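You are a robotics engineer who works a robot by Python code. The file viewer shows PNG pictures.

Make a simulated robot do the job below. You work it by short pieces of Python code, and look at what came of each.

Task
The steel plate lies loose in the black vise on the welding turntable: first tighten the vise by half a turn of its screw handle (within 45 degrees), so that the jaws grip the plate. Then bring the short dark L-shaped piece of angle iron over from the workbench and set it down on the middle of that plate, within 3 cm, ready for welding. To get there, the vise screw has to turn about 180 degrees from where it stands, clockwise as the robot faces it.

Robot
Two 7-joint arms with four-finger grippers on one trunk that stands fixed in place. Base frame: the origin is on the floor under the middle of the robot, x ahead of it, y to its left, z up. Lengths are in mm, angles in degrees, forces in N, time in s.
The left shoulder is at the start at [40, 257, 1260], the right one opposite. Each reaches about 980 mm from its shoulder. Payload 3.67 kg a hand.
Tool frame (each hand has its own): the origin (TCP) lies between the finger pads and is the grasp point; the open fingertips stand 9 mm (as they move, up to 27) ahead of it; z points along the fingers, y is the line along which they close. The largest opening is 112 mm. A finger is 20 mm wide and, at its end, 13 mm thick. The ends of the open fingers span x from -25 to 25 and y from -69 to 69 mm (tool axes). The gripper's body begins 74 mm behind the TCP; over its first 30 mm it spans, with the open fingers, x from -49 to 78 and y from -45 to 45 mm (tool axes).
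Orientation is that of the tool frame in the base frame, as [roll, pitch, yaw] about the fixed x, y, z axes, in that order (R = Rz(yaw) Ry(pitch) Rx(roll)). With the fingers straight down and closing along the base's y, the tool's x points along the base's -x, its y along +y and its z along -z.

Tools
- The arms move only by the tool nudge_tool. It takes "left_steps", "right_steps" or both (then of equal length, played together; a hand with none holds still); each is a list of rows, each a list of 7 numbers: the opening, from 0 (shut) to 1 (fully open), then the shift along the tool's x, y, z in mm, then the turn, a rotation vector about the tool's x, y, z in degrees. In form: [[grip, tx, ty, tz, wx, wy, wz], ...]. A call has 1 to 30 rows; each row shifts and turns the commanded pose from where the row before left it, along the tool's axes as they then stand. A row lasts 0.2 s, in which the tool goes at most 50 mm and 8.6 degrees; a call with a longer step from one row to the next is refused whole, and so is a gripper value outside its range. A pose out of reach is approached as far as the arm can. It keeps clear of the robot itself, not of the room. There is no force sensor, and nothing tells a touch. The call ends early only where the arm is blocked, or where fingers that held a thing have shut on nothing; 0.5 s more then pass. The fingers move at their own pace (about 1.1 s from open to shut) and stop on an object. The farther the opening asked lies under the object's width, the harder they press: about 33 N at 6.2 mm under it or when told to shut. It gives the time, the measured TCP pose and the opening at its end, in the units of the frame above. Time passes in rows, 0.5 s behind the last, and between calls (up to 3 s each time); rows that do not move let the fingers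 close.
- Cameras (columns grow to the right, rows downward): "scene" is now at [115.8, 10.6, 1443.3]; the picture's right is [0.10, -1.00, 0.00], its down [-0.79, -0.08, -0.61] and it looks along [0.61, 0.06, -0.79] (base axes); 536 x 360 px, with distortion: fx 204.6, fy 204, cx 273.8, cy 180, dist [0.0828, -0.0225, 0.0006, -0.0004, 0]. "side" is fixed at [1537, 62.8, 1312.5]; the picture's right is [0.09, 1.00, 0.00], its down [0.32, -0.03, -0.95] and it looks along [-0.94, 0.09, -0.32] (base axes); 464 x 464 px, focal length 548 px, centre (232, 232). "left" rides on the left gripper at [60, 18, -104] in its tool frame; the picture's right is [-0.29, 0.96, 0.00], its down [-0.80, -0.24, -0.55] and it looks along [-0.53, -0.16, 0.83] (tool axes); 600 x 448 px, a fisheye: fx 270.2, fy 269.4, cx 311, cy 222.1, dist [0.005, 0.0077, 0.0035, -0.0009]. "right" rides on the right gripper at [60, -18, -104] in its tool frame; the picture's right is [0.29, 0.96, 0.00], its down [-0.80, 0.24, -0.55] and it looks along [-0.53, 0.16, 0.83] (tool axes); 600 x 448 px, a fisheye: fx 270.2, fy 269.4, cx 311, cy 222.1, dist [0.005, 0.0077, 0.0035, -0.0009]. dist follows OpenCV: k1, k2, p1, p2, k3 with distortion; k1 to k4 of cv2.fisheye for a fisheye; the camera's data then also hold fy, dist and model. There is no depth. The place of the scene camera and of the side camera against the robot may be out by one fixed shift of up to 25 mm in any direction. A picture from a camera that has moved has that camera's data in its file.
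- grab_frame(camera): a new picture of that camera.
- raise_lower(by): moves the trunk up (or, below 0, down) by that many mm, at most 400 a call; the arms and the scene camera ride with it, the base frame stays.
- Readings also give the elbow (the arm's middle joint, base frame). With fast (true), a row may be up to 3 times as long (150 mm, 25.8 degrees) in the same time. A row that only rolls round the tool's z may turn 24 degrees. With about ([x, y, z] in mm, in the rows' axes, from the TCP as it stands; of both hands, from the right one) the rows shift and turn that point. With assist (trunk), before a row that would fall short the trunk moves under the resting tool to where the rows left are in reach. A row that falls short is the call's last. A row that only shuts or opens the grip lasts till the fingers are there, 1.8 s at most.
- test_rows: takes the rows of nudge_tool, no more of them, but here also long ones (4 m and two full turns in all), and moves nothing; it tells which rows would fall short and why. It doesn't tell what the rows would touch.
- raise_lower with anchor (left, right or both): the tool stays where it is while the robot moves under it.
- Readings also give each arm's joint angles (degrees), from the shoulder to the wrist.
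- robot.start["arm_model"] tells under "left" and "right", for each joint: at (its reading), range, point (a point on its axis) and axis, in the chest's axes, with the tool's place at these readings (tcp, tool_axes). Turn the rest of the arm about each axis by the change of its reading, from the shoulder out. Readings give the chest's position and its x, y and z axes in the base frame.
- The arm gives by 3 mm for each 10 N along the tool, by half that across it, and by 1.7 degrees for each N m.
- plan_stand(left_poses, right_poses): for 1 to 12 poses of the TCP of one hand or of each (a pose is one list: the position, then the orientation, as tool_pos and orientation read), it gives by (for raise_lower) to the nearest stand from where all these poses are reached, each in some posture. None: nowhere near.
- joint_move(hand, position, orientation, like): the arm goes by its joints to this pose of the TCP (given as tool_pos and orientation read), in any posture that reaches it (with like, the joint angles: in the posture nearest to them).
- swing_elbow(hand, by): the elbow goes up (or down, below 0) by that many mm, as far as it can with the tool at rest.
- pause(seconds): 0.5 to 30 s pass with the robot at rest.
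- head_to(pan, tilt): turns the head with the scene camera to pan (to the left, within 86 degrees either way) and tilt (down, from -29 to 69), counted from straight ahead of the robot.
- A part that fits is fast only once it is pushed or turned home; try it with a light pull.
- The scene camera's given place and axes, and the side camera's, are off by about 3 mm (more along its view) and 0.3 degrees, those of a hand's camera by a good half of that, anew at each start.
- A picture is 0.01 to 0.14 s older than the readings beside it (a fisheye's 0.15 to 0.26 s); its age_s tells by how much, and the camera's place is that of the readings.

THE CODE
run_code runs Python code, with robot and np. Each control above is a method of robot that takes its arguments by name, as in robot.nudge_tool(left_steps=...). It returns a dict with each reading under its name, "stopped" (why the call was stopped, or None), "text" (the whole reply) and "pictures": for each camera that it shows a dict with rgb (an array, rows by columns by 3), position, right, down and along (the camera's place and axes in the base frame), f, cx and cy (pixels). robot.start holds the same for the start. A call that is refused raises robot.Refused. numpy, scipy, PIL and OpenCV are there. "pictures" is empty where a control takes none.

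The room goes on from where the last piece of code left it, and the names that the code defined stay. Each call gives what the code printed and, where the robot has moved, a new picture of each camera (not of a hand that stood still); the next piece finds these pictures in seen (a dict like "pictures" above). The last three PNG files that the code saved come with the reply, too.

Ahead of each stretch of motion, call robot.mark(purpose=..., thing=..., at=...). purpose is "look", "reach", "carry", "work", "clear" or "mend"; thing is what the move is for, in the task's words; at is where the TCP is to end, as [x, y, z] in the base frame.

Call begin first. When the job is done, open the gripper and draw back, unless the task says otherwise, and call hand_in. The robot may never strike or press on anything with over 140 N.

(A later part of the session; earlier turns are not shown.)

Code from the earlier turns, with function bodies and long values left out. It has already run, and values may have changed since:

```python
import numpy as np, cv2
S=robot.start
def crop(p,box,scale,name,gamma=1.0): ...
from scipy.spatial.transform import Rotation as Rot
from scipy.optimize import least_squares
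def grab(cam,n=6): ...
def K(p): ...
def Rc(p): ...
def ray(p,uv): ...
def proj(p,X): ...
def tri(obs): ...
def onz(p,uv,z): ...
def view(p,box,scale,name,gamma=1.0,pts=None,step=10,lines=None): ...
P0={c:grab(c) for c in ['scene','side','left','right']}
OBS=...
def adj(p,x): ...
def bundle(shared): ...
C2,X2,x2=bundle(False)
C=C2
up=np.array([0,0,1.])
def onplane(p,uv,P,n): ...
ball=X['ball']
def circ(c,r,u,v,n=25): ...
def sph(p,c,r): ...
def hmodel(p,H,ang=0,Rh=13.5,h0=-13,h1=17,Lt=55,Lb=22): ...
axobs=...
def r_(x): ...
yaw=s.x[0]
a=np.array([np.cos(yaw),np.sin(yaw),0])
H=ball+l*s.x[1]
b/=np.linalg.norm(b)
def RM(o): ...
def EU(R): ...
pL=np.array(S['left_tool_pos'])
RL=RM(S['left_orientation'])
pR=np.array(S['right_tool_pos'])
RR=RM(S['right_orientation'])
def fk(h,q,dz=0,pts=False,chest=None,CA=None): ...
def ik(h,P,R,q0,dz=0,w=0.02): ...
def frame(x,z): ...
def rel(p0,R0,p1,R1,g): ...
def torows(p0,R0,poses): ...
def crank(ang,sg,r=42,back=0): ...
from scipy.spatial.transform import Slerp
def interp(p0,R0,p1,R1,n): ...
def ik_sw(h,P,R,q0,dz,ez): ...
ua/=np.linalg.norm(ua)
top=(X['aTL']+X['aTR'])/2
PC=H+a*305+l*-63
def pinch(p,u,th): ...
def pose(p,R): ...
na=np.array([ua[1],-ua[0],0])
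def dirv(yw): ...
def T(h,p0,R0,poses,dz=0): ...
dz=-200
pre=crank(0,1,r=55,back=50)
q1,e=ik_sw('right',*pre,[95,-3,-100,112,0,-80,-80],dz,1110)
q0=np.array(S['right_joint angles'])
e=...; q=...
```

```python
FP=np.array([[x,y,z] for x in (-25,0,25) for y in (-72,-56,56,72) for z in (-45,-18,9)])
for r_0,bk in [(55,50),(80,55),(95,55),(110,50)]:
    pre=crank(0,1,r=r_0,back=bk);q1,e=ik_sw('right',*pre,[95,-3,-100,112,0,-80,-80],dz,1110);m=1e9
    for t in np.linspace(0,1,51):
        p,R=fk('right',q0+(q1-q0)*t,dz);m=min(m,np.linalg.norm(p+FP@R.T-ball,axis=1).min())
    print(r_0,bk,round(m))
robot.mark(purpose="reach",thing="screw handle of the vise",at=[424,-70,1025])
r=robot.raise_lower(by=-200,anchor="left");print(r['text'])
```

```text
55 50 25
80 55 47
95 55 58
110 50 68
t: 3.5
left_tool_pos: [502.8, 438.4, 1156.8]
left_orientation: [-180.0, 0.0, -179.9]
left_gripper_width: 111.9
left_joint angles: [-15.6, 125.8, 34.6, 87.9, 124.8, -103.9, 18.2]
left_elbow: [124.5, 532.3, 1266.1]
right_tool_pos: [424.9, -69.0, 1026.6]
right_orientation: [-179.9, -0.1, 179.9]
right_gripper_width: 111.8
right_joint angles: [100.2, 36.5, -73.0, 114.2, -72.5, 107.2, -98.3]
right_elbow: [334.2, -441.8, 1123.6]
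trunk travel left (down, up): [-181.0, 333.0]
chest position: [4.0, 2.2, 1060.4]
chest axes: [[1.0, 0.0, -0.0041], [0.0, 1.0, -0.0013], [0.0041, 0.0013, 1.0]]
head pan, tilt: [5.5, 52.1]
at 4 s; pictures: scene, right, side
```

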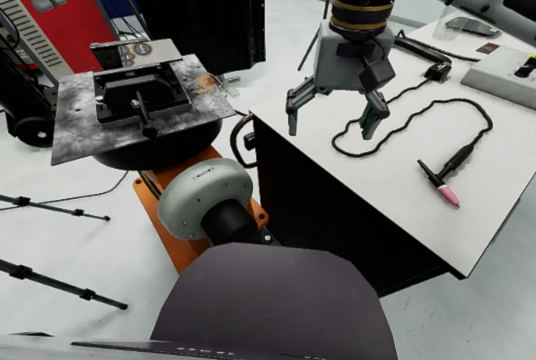

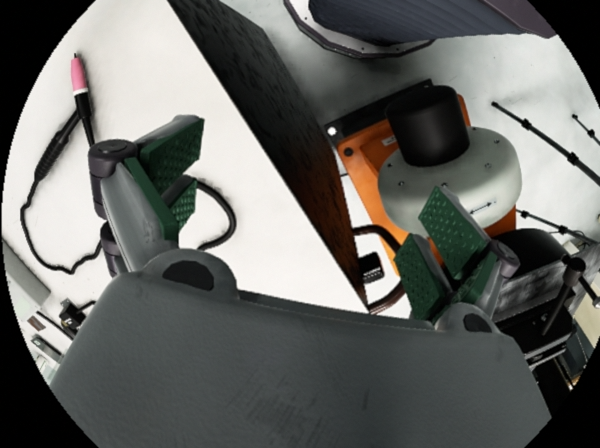

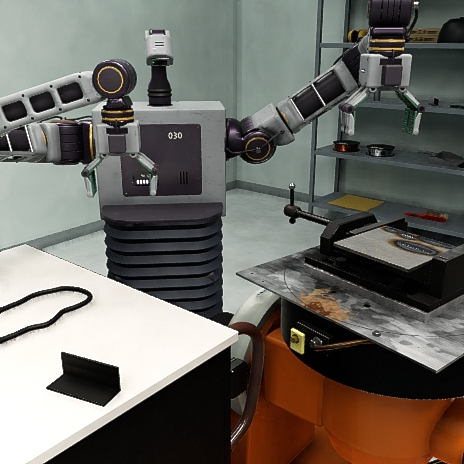

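```python
ST=r
def st(h='right'): return np.array(ST[h+'_tool_pos'],float),RM(ST[h+'_orientation'])
def cal(cam,p):
    i=['scene','side','left','right'].index(cam);e=x2[6*i:6*i+6].copy()
    if cam=='scene': e[:3]+=x2[24:27]
    elif cam=='side': e[:3]+=x2[27:30]
    else: return p
    return adj(p,e)
P1={c:cal(c,grab(c,4)) for c in ['scene','side','right']}
dz=-197.6
print('shelf',onplane(P1['scene'],(255,244),np.array([211,0,0]),np.array([1.,0,0])),onplane(P1['side'],(160,221),np.array([211,0,0]),np.array([1.,0,0])))
print('housing',tri([(P1['scene'],(204,173.5)),(C['scene'],(218,207.5)),(P1['right'],(483,209)),(C['right'],(433,163))]))
print('motor end',tri([(P1['scene'],(233,226)),(P1['right'],(423,101)),(C['right'],(393,86))]))
view(P1['scene'],(80,30,270,260),4,'a.png',0.6,lines=hmodel(P1['scene'],H,ang=2.7,Lt=56))
view(P1['right'],(520,235,600,345),8,'b.png',0.6,lines=hmodel(P1['right'],H,ang=2.7,Lt=56))
p,R=st()
seq=[crank(0,1,r=90,back=55),crank(0,1,back=2)]+[crank(t,1,back=2) for t in range(20,201,20)]
print(T('right',p,R,seq))
for th in (68,70,73):
  for yw in (44,48,52):
    g=pinch(top-ua*25+up*5,ua,th);pl=pinch(PC+dirv(yw+90)*14-dirv(yw)*25+up*45,dirv(yw),th)
    print(th,yw,T('right',p,R,[crank(0,1,r=90,back=55),(g[0]+up*80,g[1]),g,(g[0]+up*150,g[1]),(pl[0]+up*40,pl[1]),pl]))
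```

```text
shelf [211.    28.68 989.46] [211.    -3.31 886.15]
housing (array([468.91, 227.83, 804.29]), [4.9, 1.1, 5.2, 4.3])
motor end (array([357.48, 117.59, 691.4 ]), [20.4, 11.1, 10.5])
every row is in reach
68 44 right hand would fall short: row 5 (row 5: the arm would meet the robot's body; short by 91.0 mm and 3.0 degrees; another posture of the arm reaches the last pose; with assist the robot looks for a place from which the rows are in reach)
68 48 right hand would fall short: row 5 (row 5: the arm would meet the robot's body; short by 59.0 mm and 1.0 degrees; another posture of the arm reaches the last pose; with assist the robot looks for a place from which the rows are in reach)
68 52 right hand would fall short: row 5 (row 5: the arm would meet the robot's body; short by 29.0 mm and 1.0 degrees; another posture of the arm reaches the last pose; with assist the robot looks for a place from which the rows are in reach)
70 44 right hand would fall short: row 5 (row 5: the arm would meet the robot's body; short by 89.0 mm and 3.0 degrees; another posture of the arm reaches the last pose; with assist the robot looks for a place from which the rows are in reach)
70 48 right hand would fall short: row 5 (row 5: the arm would meet the robot's body; short by 59.0 mm and 1.0 degrees; another posture of the arm reaches the last pose; with assist the robot looks for a place from which the rows are in reach)
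70 52 right hand would fall short: row 5 (row 5: the arm would meet the robot's body; short by 23.0 mm and 0.0 degrees; another posture of the arm reaches the last pose; with assist the robot looks for a place from which the rows are in reach)
73 44 right hand would fall short: row 5 (row 5: the arm would meet the robot's body; short by 94.0 mm and 4.0 degrees; another posture of the arm reaches the last pose; with assist the robot looks for a place from which the rows are in reach)
73 48 right hand would fall short: row 5, 6 (row 5: the arm would meet the robot's body; short by 66.0 mm and 1.0 degrees; another posture of the arm reaches the last pose; with assist the robot looks for a place from which the rows are in reach)
73 52 right hand would fall short: row 5 (row 5: the arm would meet the robot's body; short by 20.0 mm and 0.0 degrees; another posture of the arm reaches the last pose; with assist the robot looks for a place from which the rows are in reach)
at 4 s; pictures: scene, side, a.png, b.png
```

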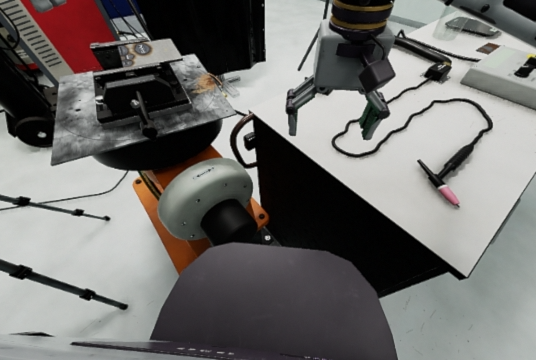

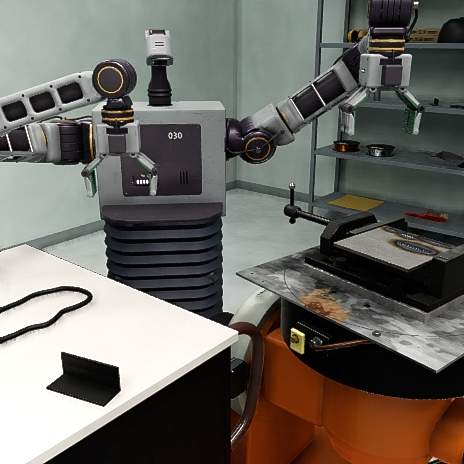

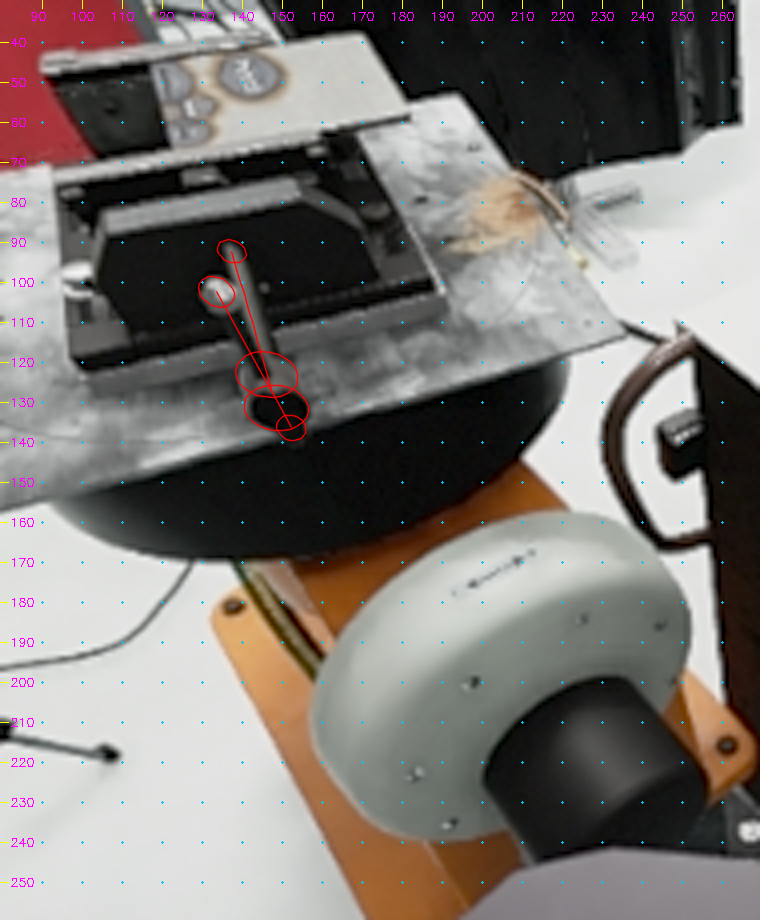

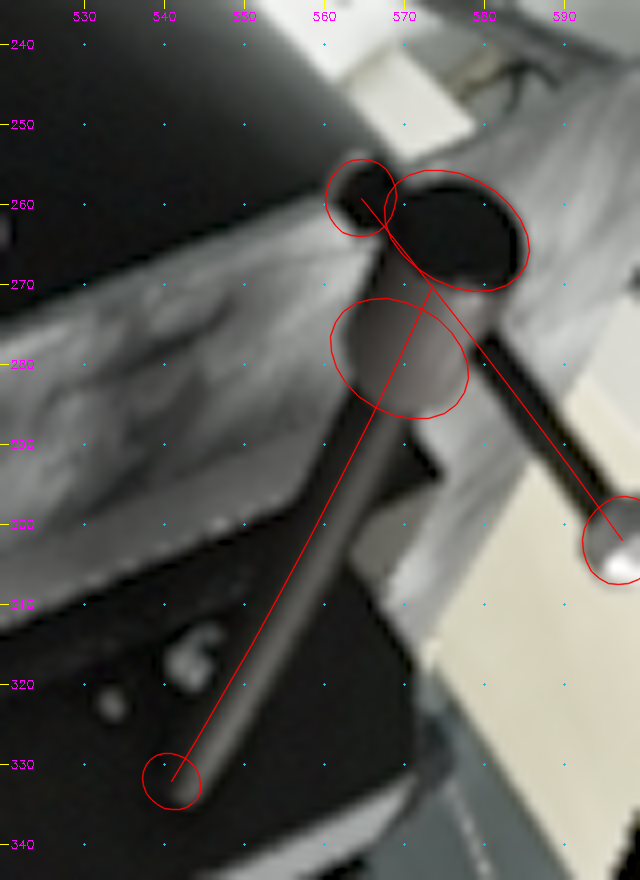

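```python
def crank(ang,r=45,back=0,tilt=12):
    Q=Rot.from_rotvec(a*np.radians(ang)).as_matrix();bb=Q@b;t=np.radians(tilt)
    return H+bb*r-a*back,frame(bb,a*np.cos(t)+bb*np.sin(t))
view(P1['side'],(80,180,240,260),6,'a.png',0.5)
for z in (895,905,915):
    sh=np.array([onz(P1['scene'],uv,z) for uv in [(152,338),(160,310),(183,270),(211,247),(230,242),(255,244),(328,251),(350,261),(378,300)]]);print(z,sh[:,:2].round(0).tolist(),proj(P1['side'],sh[5]))
q0=np.array(ST['right_joint angles'])
for r_0,bk,tl in [(85,55,5),(90,55,8),(95,55,12)]:
    pre=crank(0,r=r_0,back=bk,tilt=tl);q1,e=ik_sw('right',*pre,[95,-3,-100,112,0,-80,-80],dz,1110);m=1e9
    for t in np.linspace(0,1,51):
        p,R,ps=fk('right',q0+(q1-q0)*t,dz,True);m=min(m,np.linalg.norm(p+FP@R.T-ball,axis=1).min())
    print(r_0,bk,round(m),q1.round(0),ps[5],'hub in tool',R.T@(H-p))
```

```text
895 [[110.0, 157.0], [141.0, 161.0], [194.0, 149.0], [234.0, 115.0], [245.0, 85.0], [245.0, 40.0], [245.0, -86.0], [233.0, -120.0], [182.0, -152.0]] [[177.26 221.2 ]]
905 [[111.0, 152.0], [140.0, 156.0], [192.0, 144.0], [230.0, 112.0], [241.0, 82.0], [242.0, 39.0], [242.0, -83.0], [230.0, -117.0], [180.0, -148.0]] [[176.62 216.94]]
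915 [[111.0, 148.0], [139.0, 151.0], [190.0, 140.0], [227.0, 109.0], [238.0, 80.0], [238.0, 38.0], [238.0, -81.0], [226.0, -114.0], [178.0, -144.0]] [[175.98 212.68]]
85 55 49 [ 99.  -1. -97. 121.  -2. -89. -77.] [ 211.77  132.12 1038.11] hub in tool [-89.47   0.    47.38]
90 55 52 [ 99.  -1. -98. 121.  -5. -90. -76.] [ 212.7   133.1  1031.59] hub in tool [-96.78   0.    41.94]
95 55 55 [  99.   -1. -100.  121.   -9.  -91.  -74.] [ 214.68  134.97 1021.38] hub in tool [-104.36    0.     34.05]
at 4 s; pictures: a.png
```

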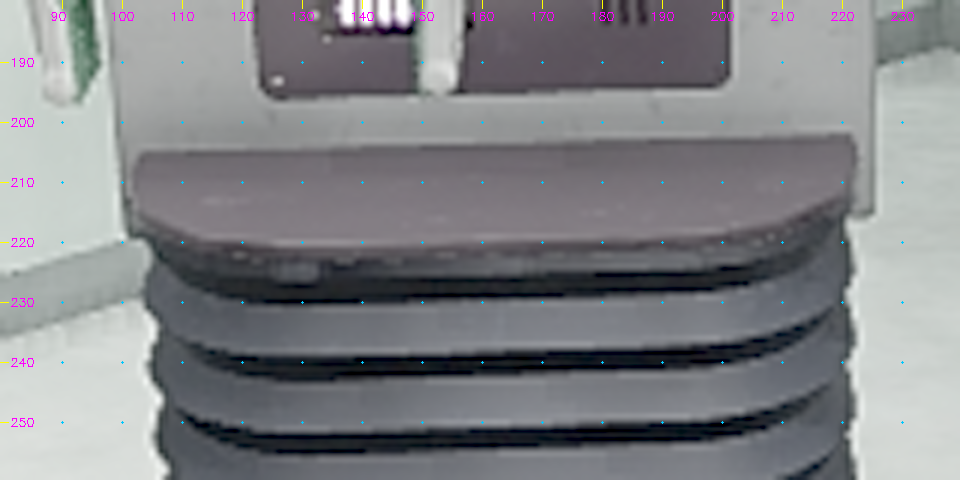

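```python
pre=crank(0,r=78,back=56,tilt=0);q1,e=ik_sw('right',*pre,[95,-3,-100,112,0,-80,-80],dz,1110)
robot.mark(purpose="reach",thing="screw handle of the vise",at=[float(v) for v in crank(0)[0]])
ST=robot.joint_move(hand="right",position=[float(v) for v in pre[0]],orientation=[float(v) for v in EU(pre[1])],like=[float(v) for v in q1]);print(ST['text']);print(pre[0],q1)
P2={c:cal(c,grab(c,4)) for c in ['scene','side','right','left']}
view(P2['right'],(230,170,430,340),5,'a.png',0.6,lines=hmodel(P2['right'],H,ang=2.7,Lt=56))
view(P2['right'],(230,170,430,340),5,'b.png',0.6)
```

```text
t: 12.0
left_tool_pos: [503.2, 438.5, 1156.3]
left_orientation: [-180.0, 0.0, -179.9]
left_gripper_width: 111.9
left_joint angles: [-15.8, 126.0, 34.6, 87.9, 124.9, -103.8, 18.3]
left_elbow: [126.4, 530.9, 1266.0]
right_tool_pos: [396.2, 250.4, 1050.5]
right_orientation: [-91.5, -87.2, -55.3]
right_gripper_width: 111.8
right_joint angles: [97.5, 0.2, -94.4, 122.7, 3.6, -88.8, -79.5]
right_elbow: [388.1, -226.7, 1104.6]
trunk travel left (down, up): [-181.0, 333.0]
chest position: [4.6, 1.8, 1060.4]
chest axes: [[1.0, 0.0, -0.0038], [0.0, 1.0, -0.0023], [0.0038, 0.0023, 1.0]]
head pan, tilt: [5.5, 52.1]
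[ 395.78  252.09 1050.38] [ 98.46  -0.09 -95.29 121.87   4.13 -88.01 -78.36]
at 12 s; pictures: scene, right, side, a.png, b.png
```

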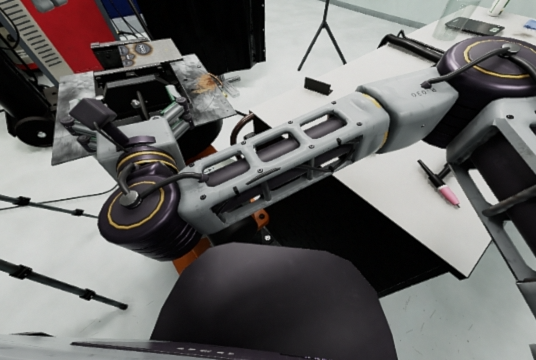

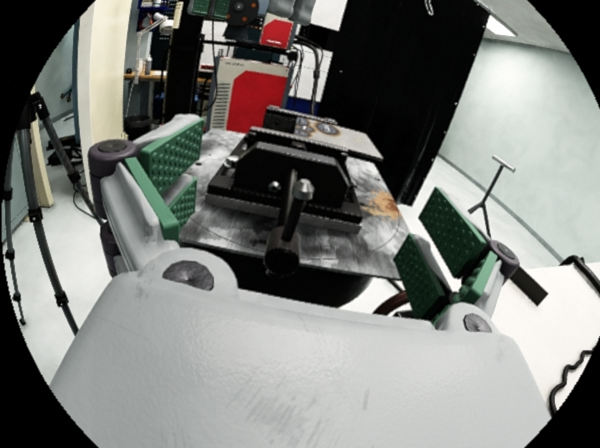

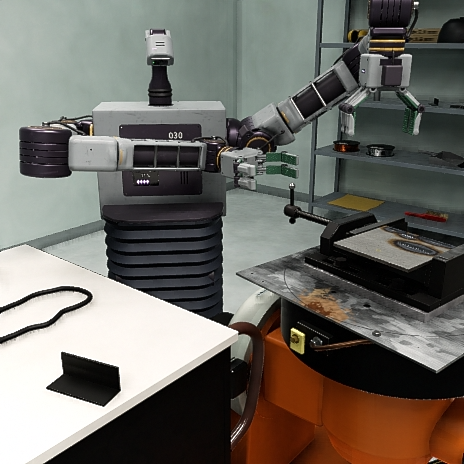

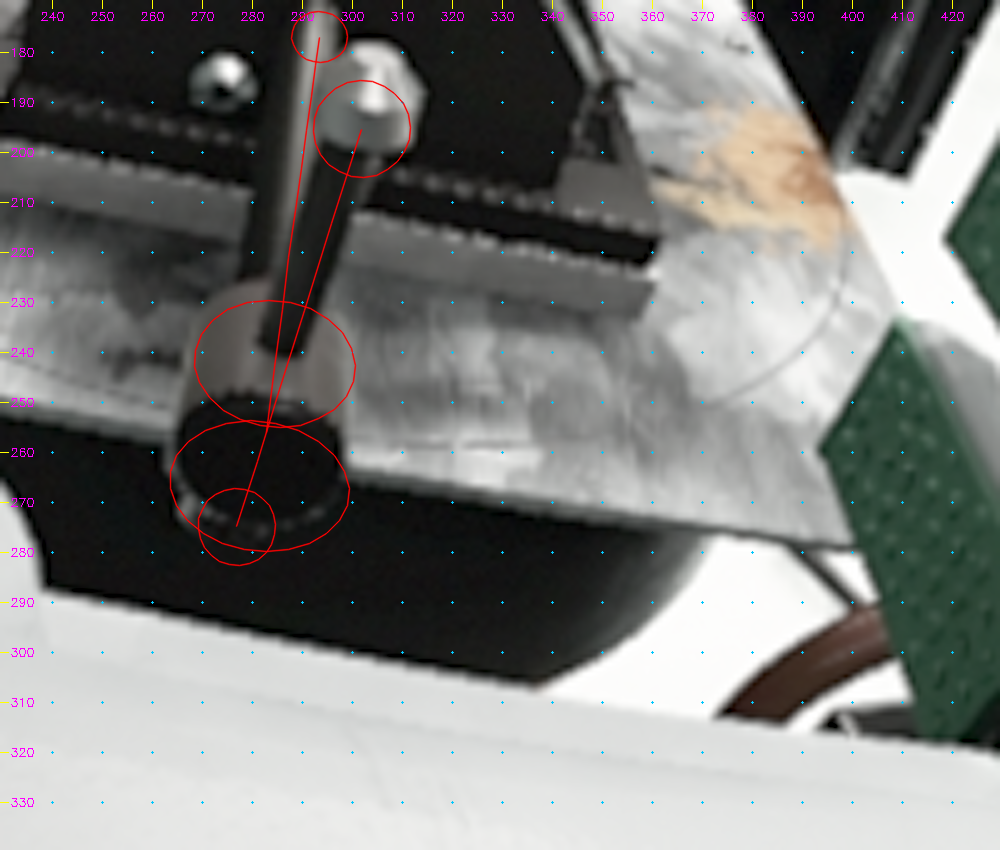

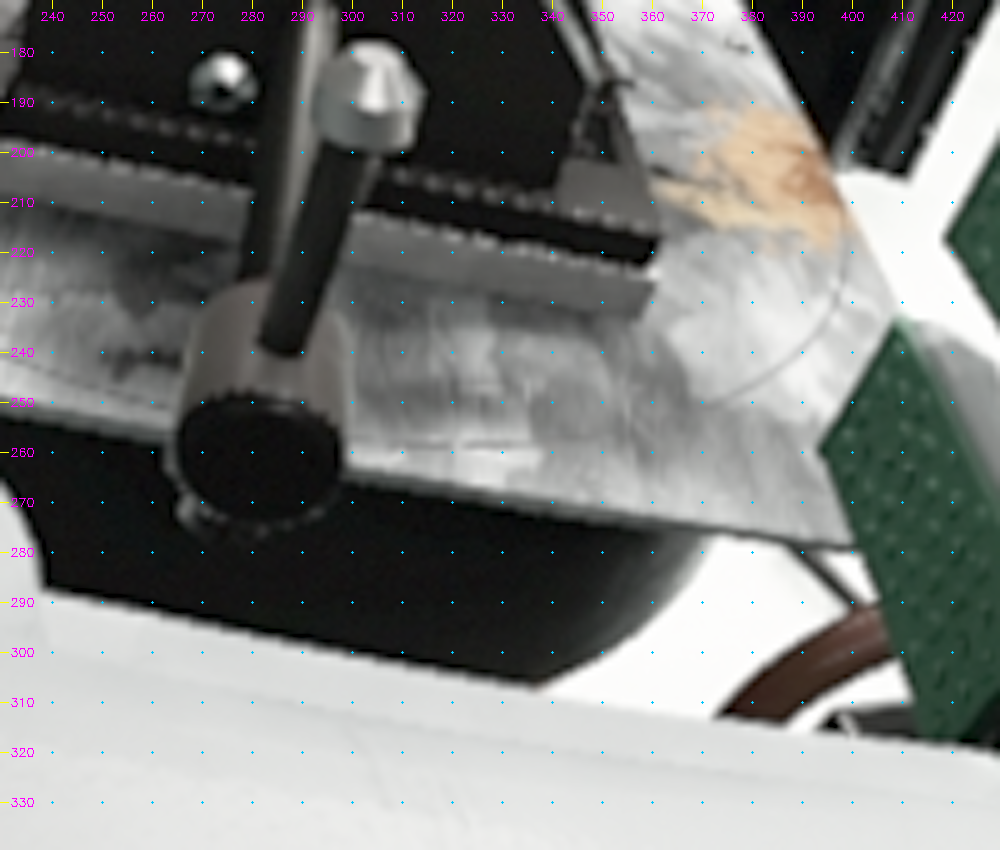

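```python
view(P2['right'],(180,90,420,300),4,'a.png',0.8)
view(P2['right'],(385,175,570,330),5,'b.png',0.7)
view(P2['right'],(125,105,225,240),7,'c.png',0.7)
p,R=st();print(R.T@(P2['right']['position']-p),(Rc(P2['right'])@R).round(3))
print(RR.T@(P0['right']['position']-pR),(Rc(P0['right'])@RR).round(3))
print(RL.T@(P0['left']['position']-pL))
```

```text
[  60.86  -20.03 -103.18] [[ 0.29  0.96  0.  ]
 [-0.8   0.24 -0.55]
 [-0.53  0.16  0.83]]
[  59.15  -17.9  -104.4 ] [[ 0.29  0.96  0.  ]
 [-0.8   0.24 -0.55]
 [-0.53  0.16  0.83]]
[  61.89   17.79 -102.98]
at 12 s; pictures: a.png, b.png, c.png
```

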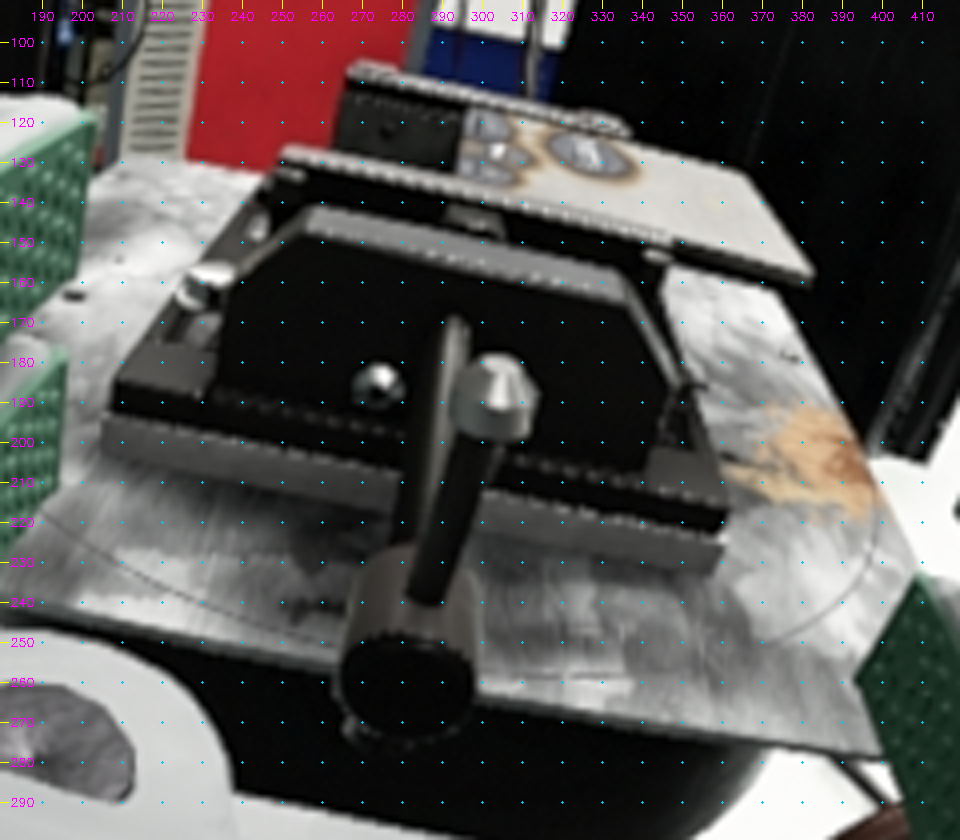

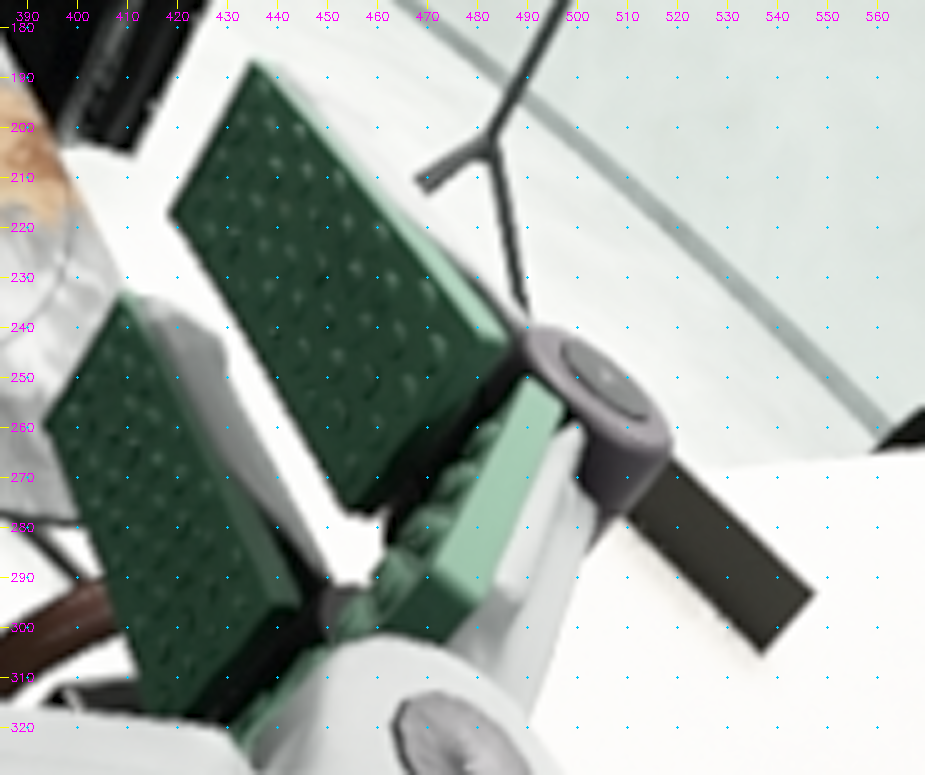

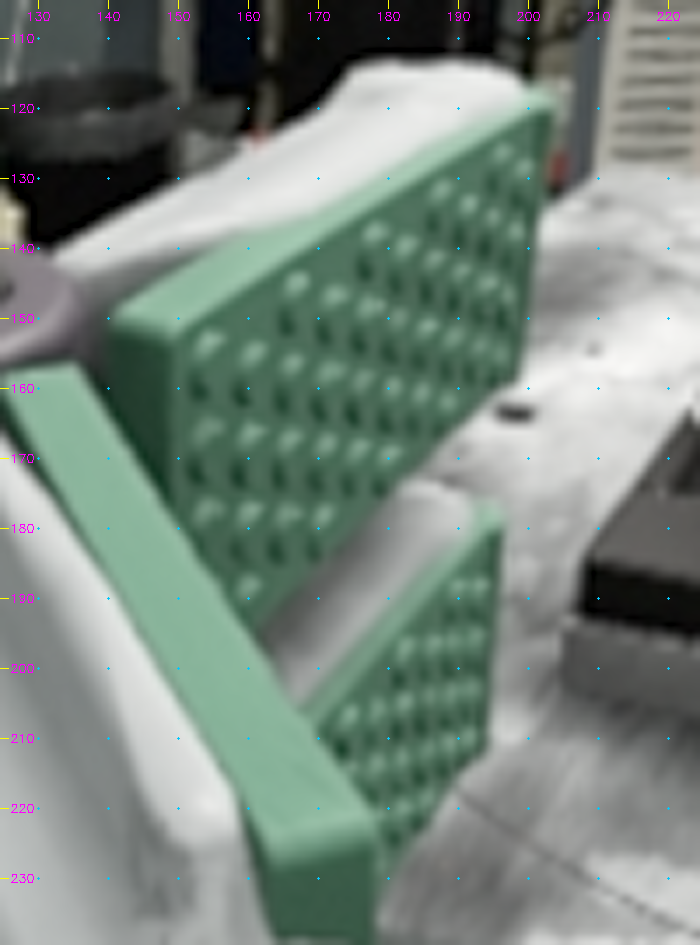

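```python
view(P2['scene'],(290,65,350,110),16,'a.png',0.6,step=5)
view(P1['scene'],(40,25,260,175),5,'b.png',0.9)
view(P2['right'],(255,95,395,175),8,'c.png',0.9)
```

```text
at 12 s; pictures: a.png, b.png, c.png
```

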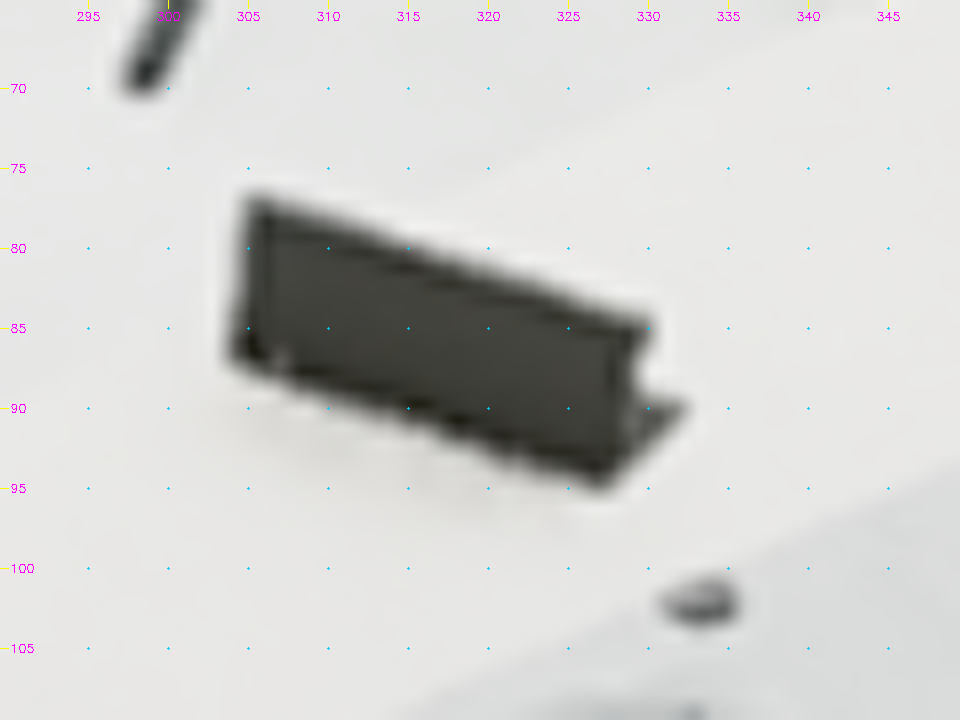

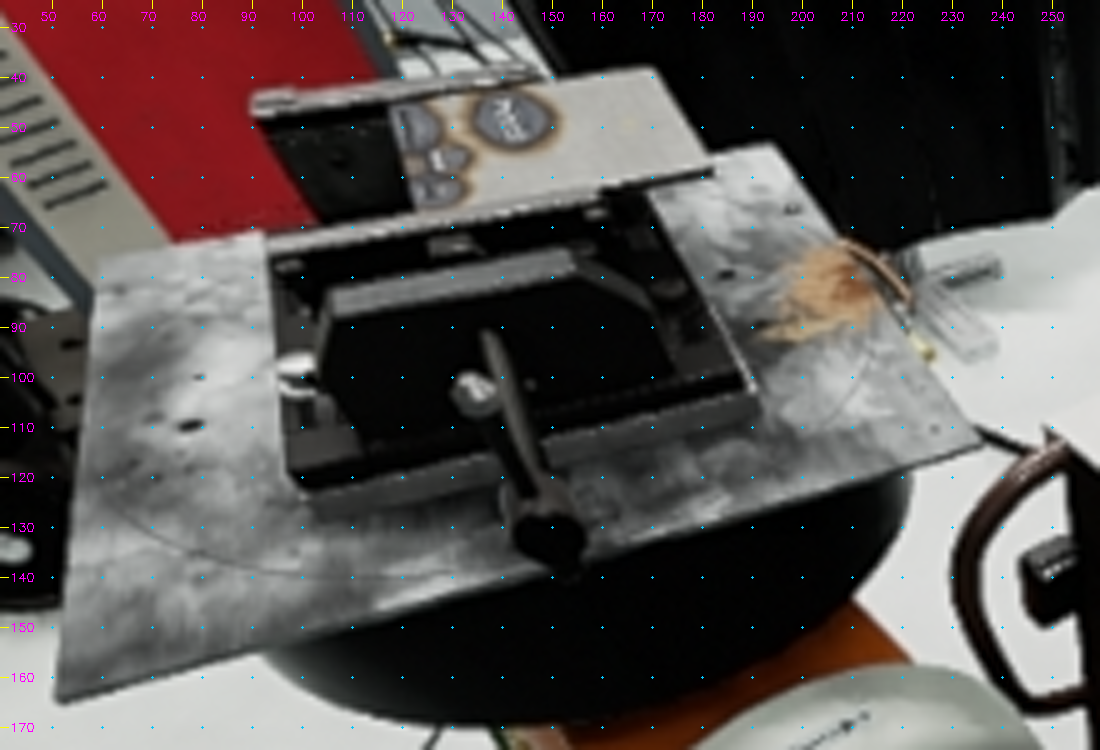

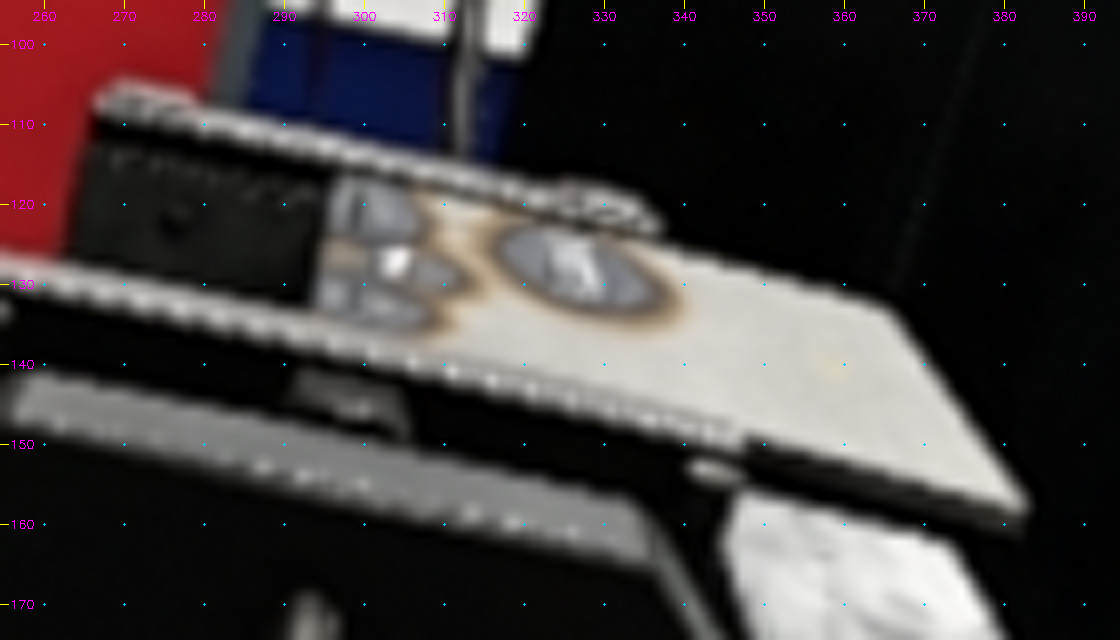

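```python
def uncal(cam,p):
    i=['scene','side'].index(cam);e=x2[6*i:6*i+6].copy();e[:3]+=x2[24:27] if cam=='scene' else x2[27:30]
    return adj(p,-e)
V={'scene':P0['scene'],'side':P0['side'],'left':P0['left'],'right':P0['right'],'scene1':uncal('scene',P1['scene']),'scene2':uncal('scene',P2['scene']),'right1':P1['right'],'right2':P2['right']}
def add(n,**k): OBS.setdefault(n,{}).update(k)
add('ball',right2=(303,189.2),scene1=(134.6,103))
add('A',scene1=(50.3,165));add('B',scene1=(237,112.7));add('Bdot',scene1=(226.6,110.2));add('C',scene1=(194.3,53))
add('h1',scene1=(77.6,109.6),right2=(198,163.4));add('h2',scene1=(184.8,79.3),right2=(377,178.4))
add('pNR',scene1=(182.5,57.6),right2=(383.3,158.6));add('pFR',scene1=(170.2,37.8),right2=(365.8,133),side=(408,268.7))
add('weld',scene1=(142.2,48.5),right2=(327.2,128.5));add('yel',right2=(358.3,140))
add('aTL',scene2=(304.8,76.4));add('aTR',scene2=(330.2,84.3),right2=(547.6,293.2));add('aFR',scene2=(332.7,89.7));add('aBL',scene2=(303.7,87.2))
add('aBR',scene2=(327.3,95.5),right2=(537,305.8),right=(239.3,259.2),scene=(317,138.8))
add('hubrear',right2=(280.8,261.5),right1=(576.3,263.5),right=(500.7,188.2),scene1=(149.7,132.5))
add('lowball',side=(292,220.2),right1=(565,259.3))
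OBS.pop('pNL',None)
cams=['scene','side','left','right']
def base(v): return v.rstrip('0123456789')
def mount(p,e,shift=0,n=np.zeros(6)):
    M=Rc(p);return adj(p,np.r_[M.T@e[:3]+shift+n[:3],M.T@e[3:6]+n[3:]])
def bundle2():
    names=list(OBS);vs=list(V);nv=len(vs);o=30+6*nv
    X0=np.concatenate([tri([(V[c],uv) for c,uv in OBS[n].items()])[0] for n in names])
    def un(x):
        C={}
        for j,v in enumerate(vs):
            i=cams.index(base(v));sh=x[24:27] if i==0 else (x[27:30] if i==1 else 0)
            C[v]=mount(V[v],x[6*i:6*i+6],sh,x[30+6*j:36+6*j])
        return C,dict(zip(names,x[o:].reshape(-1,3)))
    byv={v:[n for n in names if v in OBS[n]] for v in vs}
    def res(x):
        C,X=un(x);r=[]
        for v in vs: r+=list(((proj(C[v],[X[n] for n in byv[v]])-[OBS[n][v] for n in byv[v]])/.45).ravel())
        for i in range(4):
            s=1 if i<2 else .6
            r+=list(x[6*i:6*i+3]/(np.array([2,2,3.5])*s))+list(x[6*i+3:6*i+6]/(.22*s))
        r+=list(x[24:30]/13)+list((x[30:o].reshape(-1,6)/[.6,.6,.6,.06,.06,.06]).ravel())
        return np.array(r)
    s=least_squares(res,np.r_[np.zeros(o),X0],loss='soft_l1',f_scale=2);C,X=un(s.x)
    print('cost',s.cost,'\n',s.x[:24].reshape(4,6),s.x[24:30],'\n',s.x[30:o].reshape(-1,6))
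    for n in names: print(n,X[n].round(1),{c:round(float(np.linalg.norm(proj(C[c],X[n])[0]-uv)),1) for c,uv in OBS[n].items()})
    return C,X,s.x
C,X,x3=bundle2()
def cal(cam,p):
    i=cams.index(cam);return mount(p,x3[6*i:6*i+6],x3[24:27] if i==0 else (x3[27:30] if i==1 else 0))
ball=X['ball']
axobs+= [('right2',(280.8,261.5)),('right2',(292.5,176)),('right2',(282.3,238)),('right1',(566,287)),('right1',(543,332)),('scene1',(137.5,94))]
def r_(x):
    aa=np.array([np.cos(x[0]),np.sin(x[0]),0]);ll=np.array([-aa[1],aa[0],0]);Hh=ball+ll*x[1];Hh[2]=x[2];r=[]
    for c,uv in axobs:
        o,d=ray(C[c],uv);n=np.cross(aa,d);n/=np.linalg.norm(n);r.append((o-Hh)@n*C[c]['f']/np.linalg.norm(o-Hh))
    return r
s=least_squares(r_,[yaw,3,974]);print(np.degrees(s.x[0]),s.x[1:],np.round(s.fun,1))
yaw=s.x[0];a=np.array([np.cos(yaw),np.sin(yaw),0]); l=np.array([-a[1],a[0],0]);H=ball+l*s.x[1];H[2]=s.x[2]
b=(ball-H);LB=np.linalg.norm(b);lean=np.degrees(np.arctan2(-b@l,b[2]));print('H',H,'r',LB,'lean',lean);b/=LB
p,R=pre
for sgn,uv in [(1,(434.8,186.5)),(1,(418,217.5)),(1,(408.5,233.5)),(1,(393,259.5)),(-1,(203.8,119)),(-1,(198.5,159)),(-1,(196.2,178)),(-1,(194,211))]:
    print(R.T@(onplane(C['right2'],uv,p+R[:,1]*56*sgn,R[:,1])-p))
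```

```text
cost 147.99716493948415 
 [[ 0.26 -0.16 -0.3  -0.03  0.14  0.05]
 [-0.19 -0.04 -0.42 -0.32  0.01  0.07]
 [-0.3   1.32 -1.37 -0.02 -0.01 -0.1 ]
 [ 0.56  1.25  0.59 -0.15  0.13  0.  ]] [  3.88 -11.8    7.68   4.31  -8.74   3.37] 
 [[-0.13 -0.29 -0.03 -0.02 -0.01 -0.  ]
 [ 0.01 -0.02  0.01 -0.01 -0.02 -0.  ]
 [ 0.15 -0.12  0.25 -0.01 -0.    0.01]
 [-0.19  0.18  0.09  0.02  0.01  0.03]
 [ 0.12  0.22  0.01  0.01  0.02 -0.01]
 [ 0.02  0.05  0.04  0.   -0.01  0.01]
 [ 0.03  0.    0.    0.   -0.   -0.  ]
 [-0.01 -0.02 -0.38 -0.01  0.03 -0.01]]
ball [ 442.6  282.9 1030.9] {'side': 0.4, 'scene': 0.4, 'left': 0.3, 'right': 0.5, 'right2': 0.2, 'scene1': 0.1}
A [378.1 492.  910.2] {'scene': 0.2, 'left': 0.1, 'right': 0.2, 'scene1': 0.2}
B [606.8 147.9 909.8] {'scene': 0.4, 'side': 0.1, 'right': 0.3, 'scene1': 0.8}
Bdot [615.4 177.2 911.2] {'scene': 0.4, 'side': 0.1, 'right': 0.3, 'scene1': 0.1}
C [955.6 375.3 911.1] {'scene': 1.0, 'side': 0.0, 'scene1': 0.6}
h1 [565.1 559.7 912.9] {'scene': 0.5, 'left': 0.1, 'right': 0.4, 'scene1': 0.3, 'right2': 0.4}
h2 [769.4 343.9 915.3] {'scene': 1.9, 'side': 0.5, 'scene1': 2.2, 'right2': 19.8}
pNR [ 705.3  300.9 1000.2] {'scene': 0.3, 'side': 0.6, 'left': 0.6, 'scene1': 0.4, 'right2': 0.3}
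weld [ 741.8  425.9 1000.8] {'scene': 0.1, 'side': 0.6, 'left': 0.9, 'scene1': 0.1, 'right2': 0.5}
yel [ 747.2  362.9 1001.2] {'side': 0.8, 'left': 0.4, 'right2': 0.7}
bench [718.5 140.3 847.8] {'side': 0.5, 'scene': 0.3, 'right': 0.6}
aTL [873.9 -42.5 890.2] {'side': 0.1, 'scene': 0.2, 'right': 0.1, 'scene2': 0.1}
aTR [ 826.2 -128.   890.3] {'side': 0.3, 'scene': 0.3, 'right': 0.7, 'scene2': 0.1, 'right2': 0.4}
aFR [ 858.5 -147.1  853.6] {'side': 0.1, 'scene': 0.1, 'right': 0.1, 'scene2': 0.3}
aBL [872.7 -42.4 851.9] {'side': 0.3, 'scene': 0.4, 'right': 0.4, 'scene2': 0.2}
pFR [ 827.   380.6 1001.1] {'scene1': 0.2, 'right2': 0.5, 'side': 0.3}
aBR [ 823.3 -127.8  852.4] {'scene2': 0.3, 'right2': 0.2, 'right': 0.3, 'scene': 0.4}
hubrear [431.4 279.5 973.7] {'right2': 0.3, 'right1': 0.2, 'right': 0.5, 'scene1': 0.4}
lowball [440.3 286.2 953.5] {'side': 0.2, 'right1': 0.2}
33.42956357546358 [  3.75 975.46] [ 0.3 -0.6 -0.1 -0.4  0.5  0.9 -0.7 -0.1  0.3 -0.4 -0.8 -1.  -0.4 -0.3
 -0.8  1.3 -0.5  1.3  0.2]
H [440.55 286.02 975.46] r 55.58681824394849 lean 3.870466589662686
[25.79 56.    7.08]
[ 7.02 56.    6.82]
[-3.75 56.    6.99]
[-22.69  56.     6.75]
[ 25.39 -56.     9.62]
[  5.75 -56.     9.51]
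[ -4.16 -56.     8.88]
[-23.91 -56.     9.19]
at 12 s; pictures: none, as the robot has not moved
```

```python
OBS['h2'].pop('right2')
C,X,x3=bundle2();ball=X['ball']
s=least_squares(r_,[yaw,3,974]);print(np.degrees(s.x[0]),s.x[1:],np.round(s.fun,1))
yaw=s.x[0];a=np.array([np.cos(yaw),np.sin(yaw),0]); l=np.array([-a[1],a[0],0]);H=ball+l*s.x[1];H[2]=s.x[2]
b=(ball-H);LB=np.linalg.norm(b);lean=np.degrees(np.arctan2(-b@l,b[2]));print('H',H,'r',LB,'lean',lean);b/=LB
for u,v in [('B','C'),('pNR','pFR')]:
    d=X[v]-X[u];print(np.degrees(np.arctan2(d[1],d[0])))
d=X['A']-X['B'];print(np.degrees(np.arctan2(d[1],d[0]))-90)
view(C['right2'],(230,150,350,300),6,'a.png',0.6,lines=hmodel(C['right2'],H,ang=lean,Lt=LB,h0=-11.5))
print(T('right',*pre,[crank(0,back=2)]+[crank(t,back=2) for t in range(20,201,20)]))
```

```text
cost 31.704023393266176 
 [[ 0.27 -0.18 -0.3  -0.12  0.11  0.01]
 [-0.18 -0.02 -0.39 -0.28  0.01  0.09]
 [-0.3   1.33 -1.56 -0.02 -0.01 -0.1 ]
 [ 0.47  1.38  0.67 -0.11  0.16  0.01]] [  4.66 -12.     8.32   4.14  -8.51   2.56] 
 [[-0.12 -0.28 -0.02 -0.03 -0.01 -0.  ]
 [ 0.01 -0.02  0.01 -0.01 -0.02 -0.  ]
 [ 0.15 -0.12  0.27 -0.01  0.    0.01]
 [-0.15  0.17  0.07  0.01  0.    0.02]
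 [ 0.09  0.26 -0.04  0.02  0.03 -0.01]
 [ 0.03 -0.    0.07 -0.   -0.01  0.  ]
 [ 0.02  0.01  0.01  0.   -0.   -0.  ]
 [-0.04 -0.02 -0.38 -0.    0.02 -0.01]]
ball [ 442.5  282.8 1031. ] {'side': 0.3, 'scene': 0.4, 'left': 0.4, 'right': 0.5, 'right2': 0.3, 'scene1': 0.1}
A [377.8 492.  910.2] {'scene': 0.2, 'left': 0.1, 'right': 0.2, 'scene1': 0.3}
B [606.6 148.  909.7] {'scene': 0.5, 'side': 0.1, 'right': 0.3, 'scene1': 0.8}
Bdot [615.2 177.3 911.1] {'scene': 0.4, 'side': 0.1, 'right': 0.3, 'scene1': 0.0}
C [954.8 375.6 910.4] {'scene': 1.0, 'side': 0.0, 'scene1': 0.6}
h1 [564.9 559.8 912.9] {'scene': 0.3, 'left': 0.1, 'right': 0.4, 'scene1': 0.2, 'right2': 0.2}
h2 [762.8 346.3 911.1] {'scene': 0.2, 'side': 0.2, 'scene1': 0.2}
pNR [ 705.3  300.9 1000.2] {'scene': 0.4, 'side': 0.5, 'left': 0.6, 'scene1': 0.3, 'right2': 0.4}
weld [ 741.8  425.9 1000.7] {'scene': 0.3, 'side': 0.6, 'left': 0.8, 'scene1': 0.2, 'right2': 0.2}
yel [ 747.4  362.8 1001.2] {'side': 0.9, 'left': 0.4, 'right2': 0.6}
bench [718.1 140.4 847.7] {'side': 0.5, 'scene': 0.3, 'right': 0.6}
aTL [873.6 -42.3 890. ] {'side': 0.0, 'scene': 0.1, 'right': 0.1, 'scene2': 0.1}
aTR [ 826.  -127.8  890.3] {'side': 0.3, 'scene': 0.4, 'right': 0.7, 'scene2': 0.1, 'right2': 0.3}
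aFR [ 858.2 -146.9  853.4] {'side': 0.0, 'scene': 0.1, 'right': 0.2, 'scene2': 0.3}
aBL [872.3 -42.2 851.7] {'side': 0.3, 'scene': 0.4, 'right': 0.4, 'scene2': 0.2}
pFR [ 827.   380.5 1000.9] {'scene1': 0.1, 'right2': 0.6, 'side': 0.3}
aBR [ 822.4 -127.4  852.9] {'scene2': 0.4, 'right2': 0.2, 'right': 0.3, 'scene': 0.4}
hubrear [431.3 279.4 973.9] {'right2': 0.3, 'right1': 0.1, 'right': 0.5, 'scene1': 0.4}
lowball [440.3 286.3 953.5] {'side': 0.2, 'right1': 0.1}
33.419399722257694 [  3.74 975.52] [ 0.2 -0.6 -0.1 -0.4  0.6  1.  -0.6 -0.   0.4 -0.4 -0.8 -0.9 -0.4 -0.3
 -1.   1.2 -0.5  1.3  0.3]
H [440.46 285.96 975.52] r 55.593744983721805 lean 3.8584794245297256
33.17302772165798
33.183352519920014
33.619917305947624
every row is in reach
at 12 s; pictures: scene, side, a.png
```

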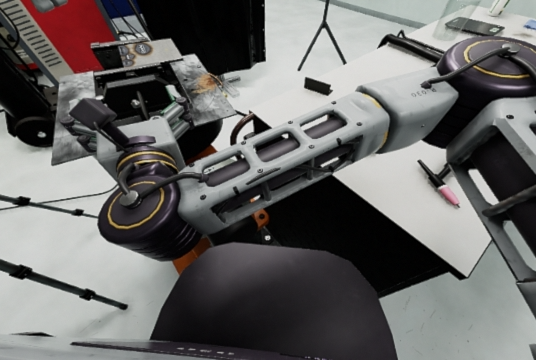

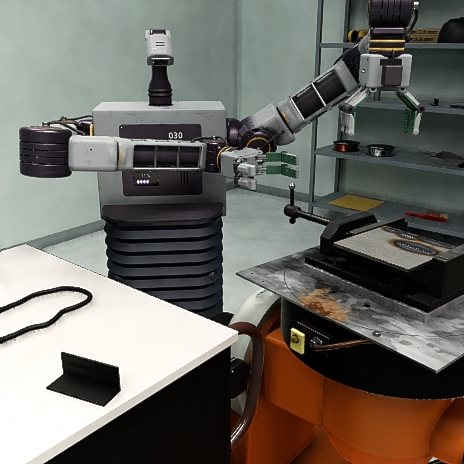

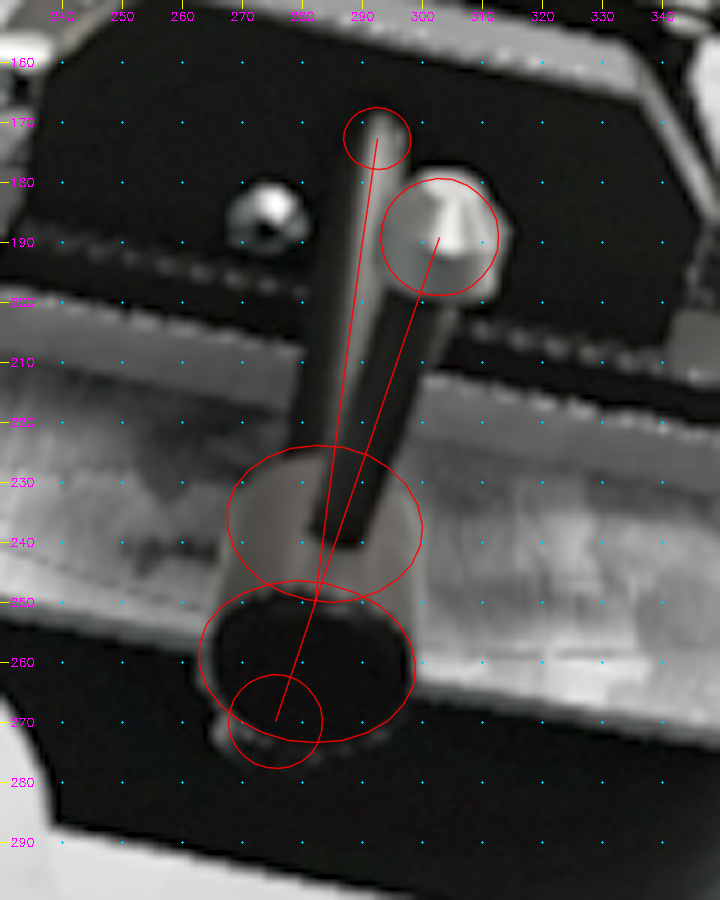

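```python
yaw=np.radians(33.3);a=dirv(33.3);l=dirv(123.3);H=np.array([440.4,286.0,974.4]);lean=3.9;b=Rot.from_rotvec(a*np.radians(lean)).apply(up);LB=56
CMD=(pre[0].copy(),pre[1].copy())
def go(poses,**kw):
    global CMD,ST
    rows=torows(*CMD,poses)
    ST=robot.nudge_tool(right_steps=rows,**kw)
    CMD=(poses[-1][0].copy(),poses[-1][1].copy());p,R=st()
    print('stopped',ST['stopped'],'| t',ST['t'],'| pos',p,'err',(p-CMD[0]).round(1),'rot err (tool)',np.degrees(Rot.from_matrix(CMD[1].T@R).as_rotvec()).round(1),'| width',ST['right_gripper_width'],'| q',ST['right_joint angles'],'| elbow',ST['right_elbow'],'| chest',ST['chest position'])
    if ST['stopped']: print(ST['text'])
def ease(n):
    t=np.linspace(0,1,n+1)[1:];return 0.35*t+0.65*(3*t**2-2*t**3)
def seg(A,B,n,g):
    sl=Slerp([0,1],Rot.from_matrix([A[1],B[1]]));return [(A[0]+(B[0]-A[0])*t,sl(min(t,1)).as_matrix(),g) for t in ease(n)]
G=crank(0,back=3)
robot.mark(purpose="reach",thing="screw handle of the vise",at=[float(v) for v in G[0]])
go(seg(CMD,G,6,0.36))
P3={c:cal(c,grab(c,4)) for c in ['side','right','left']}
view(P3['right'],(180,60,440,300),4,'a.png',0.6,lines=hmodel(P3['right'],H,ang=lean,Lt=LB,h0=-11.5))
view(P3['side'],(220,140,340,250),8,'b.png',0.6)
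view(P3['left'],(70,50,250,200),5,'c.png',0.6)
```

```text
stopped None | t 13.6 | pos [ 439.1  282.5 1020.1] err [-0.5  0.7  0.8] rot err (tool) [0.  0.2 0. ] | width 40.3 | q [94.8, -4.4, -104.5, 111.4, -14.8, -86.6, -69.3] | elbow [388.3, -199.7, 1084.0] | chest [3.9, 3.5, 1061.8]
at 14 s; pictures: scene, right, side, a.png, b.png, c.png
```

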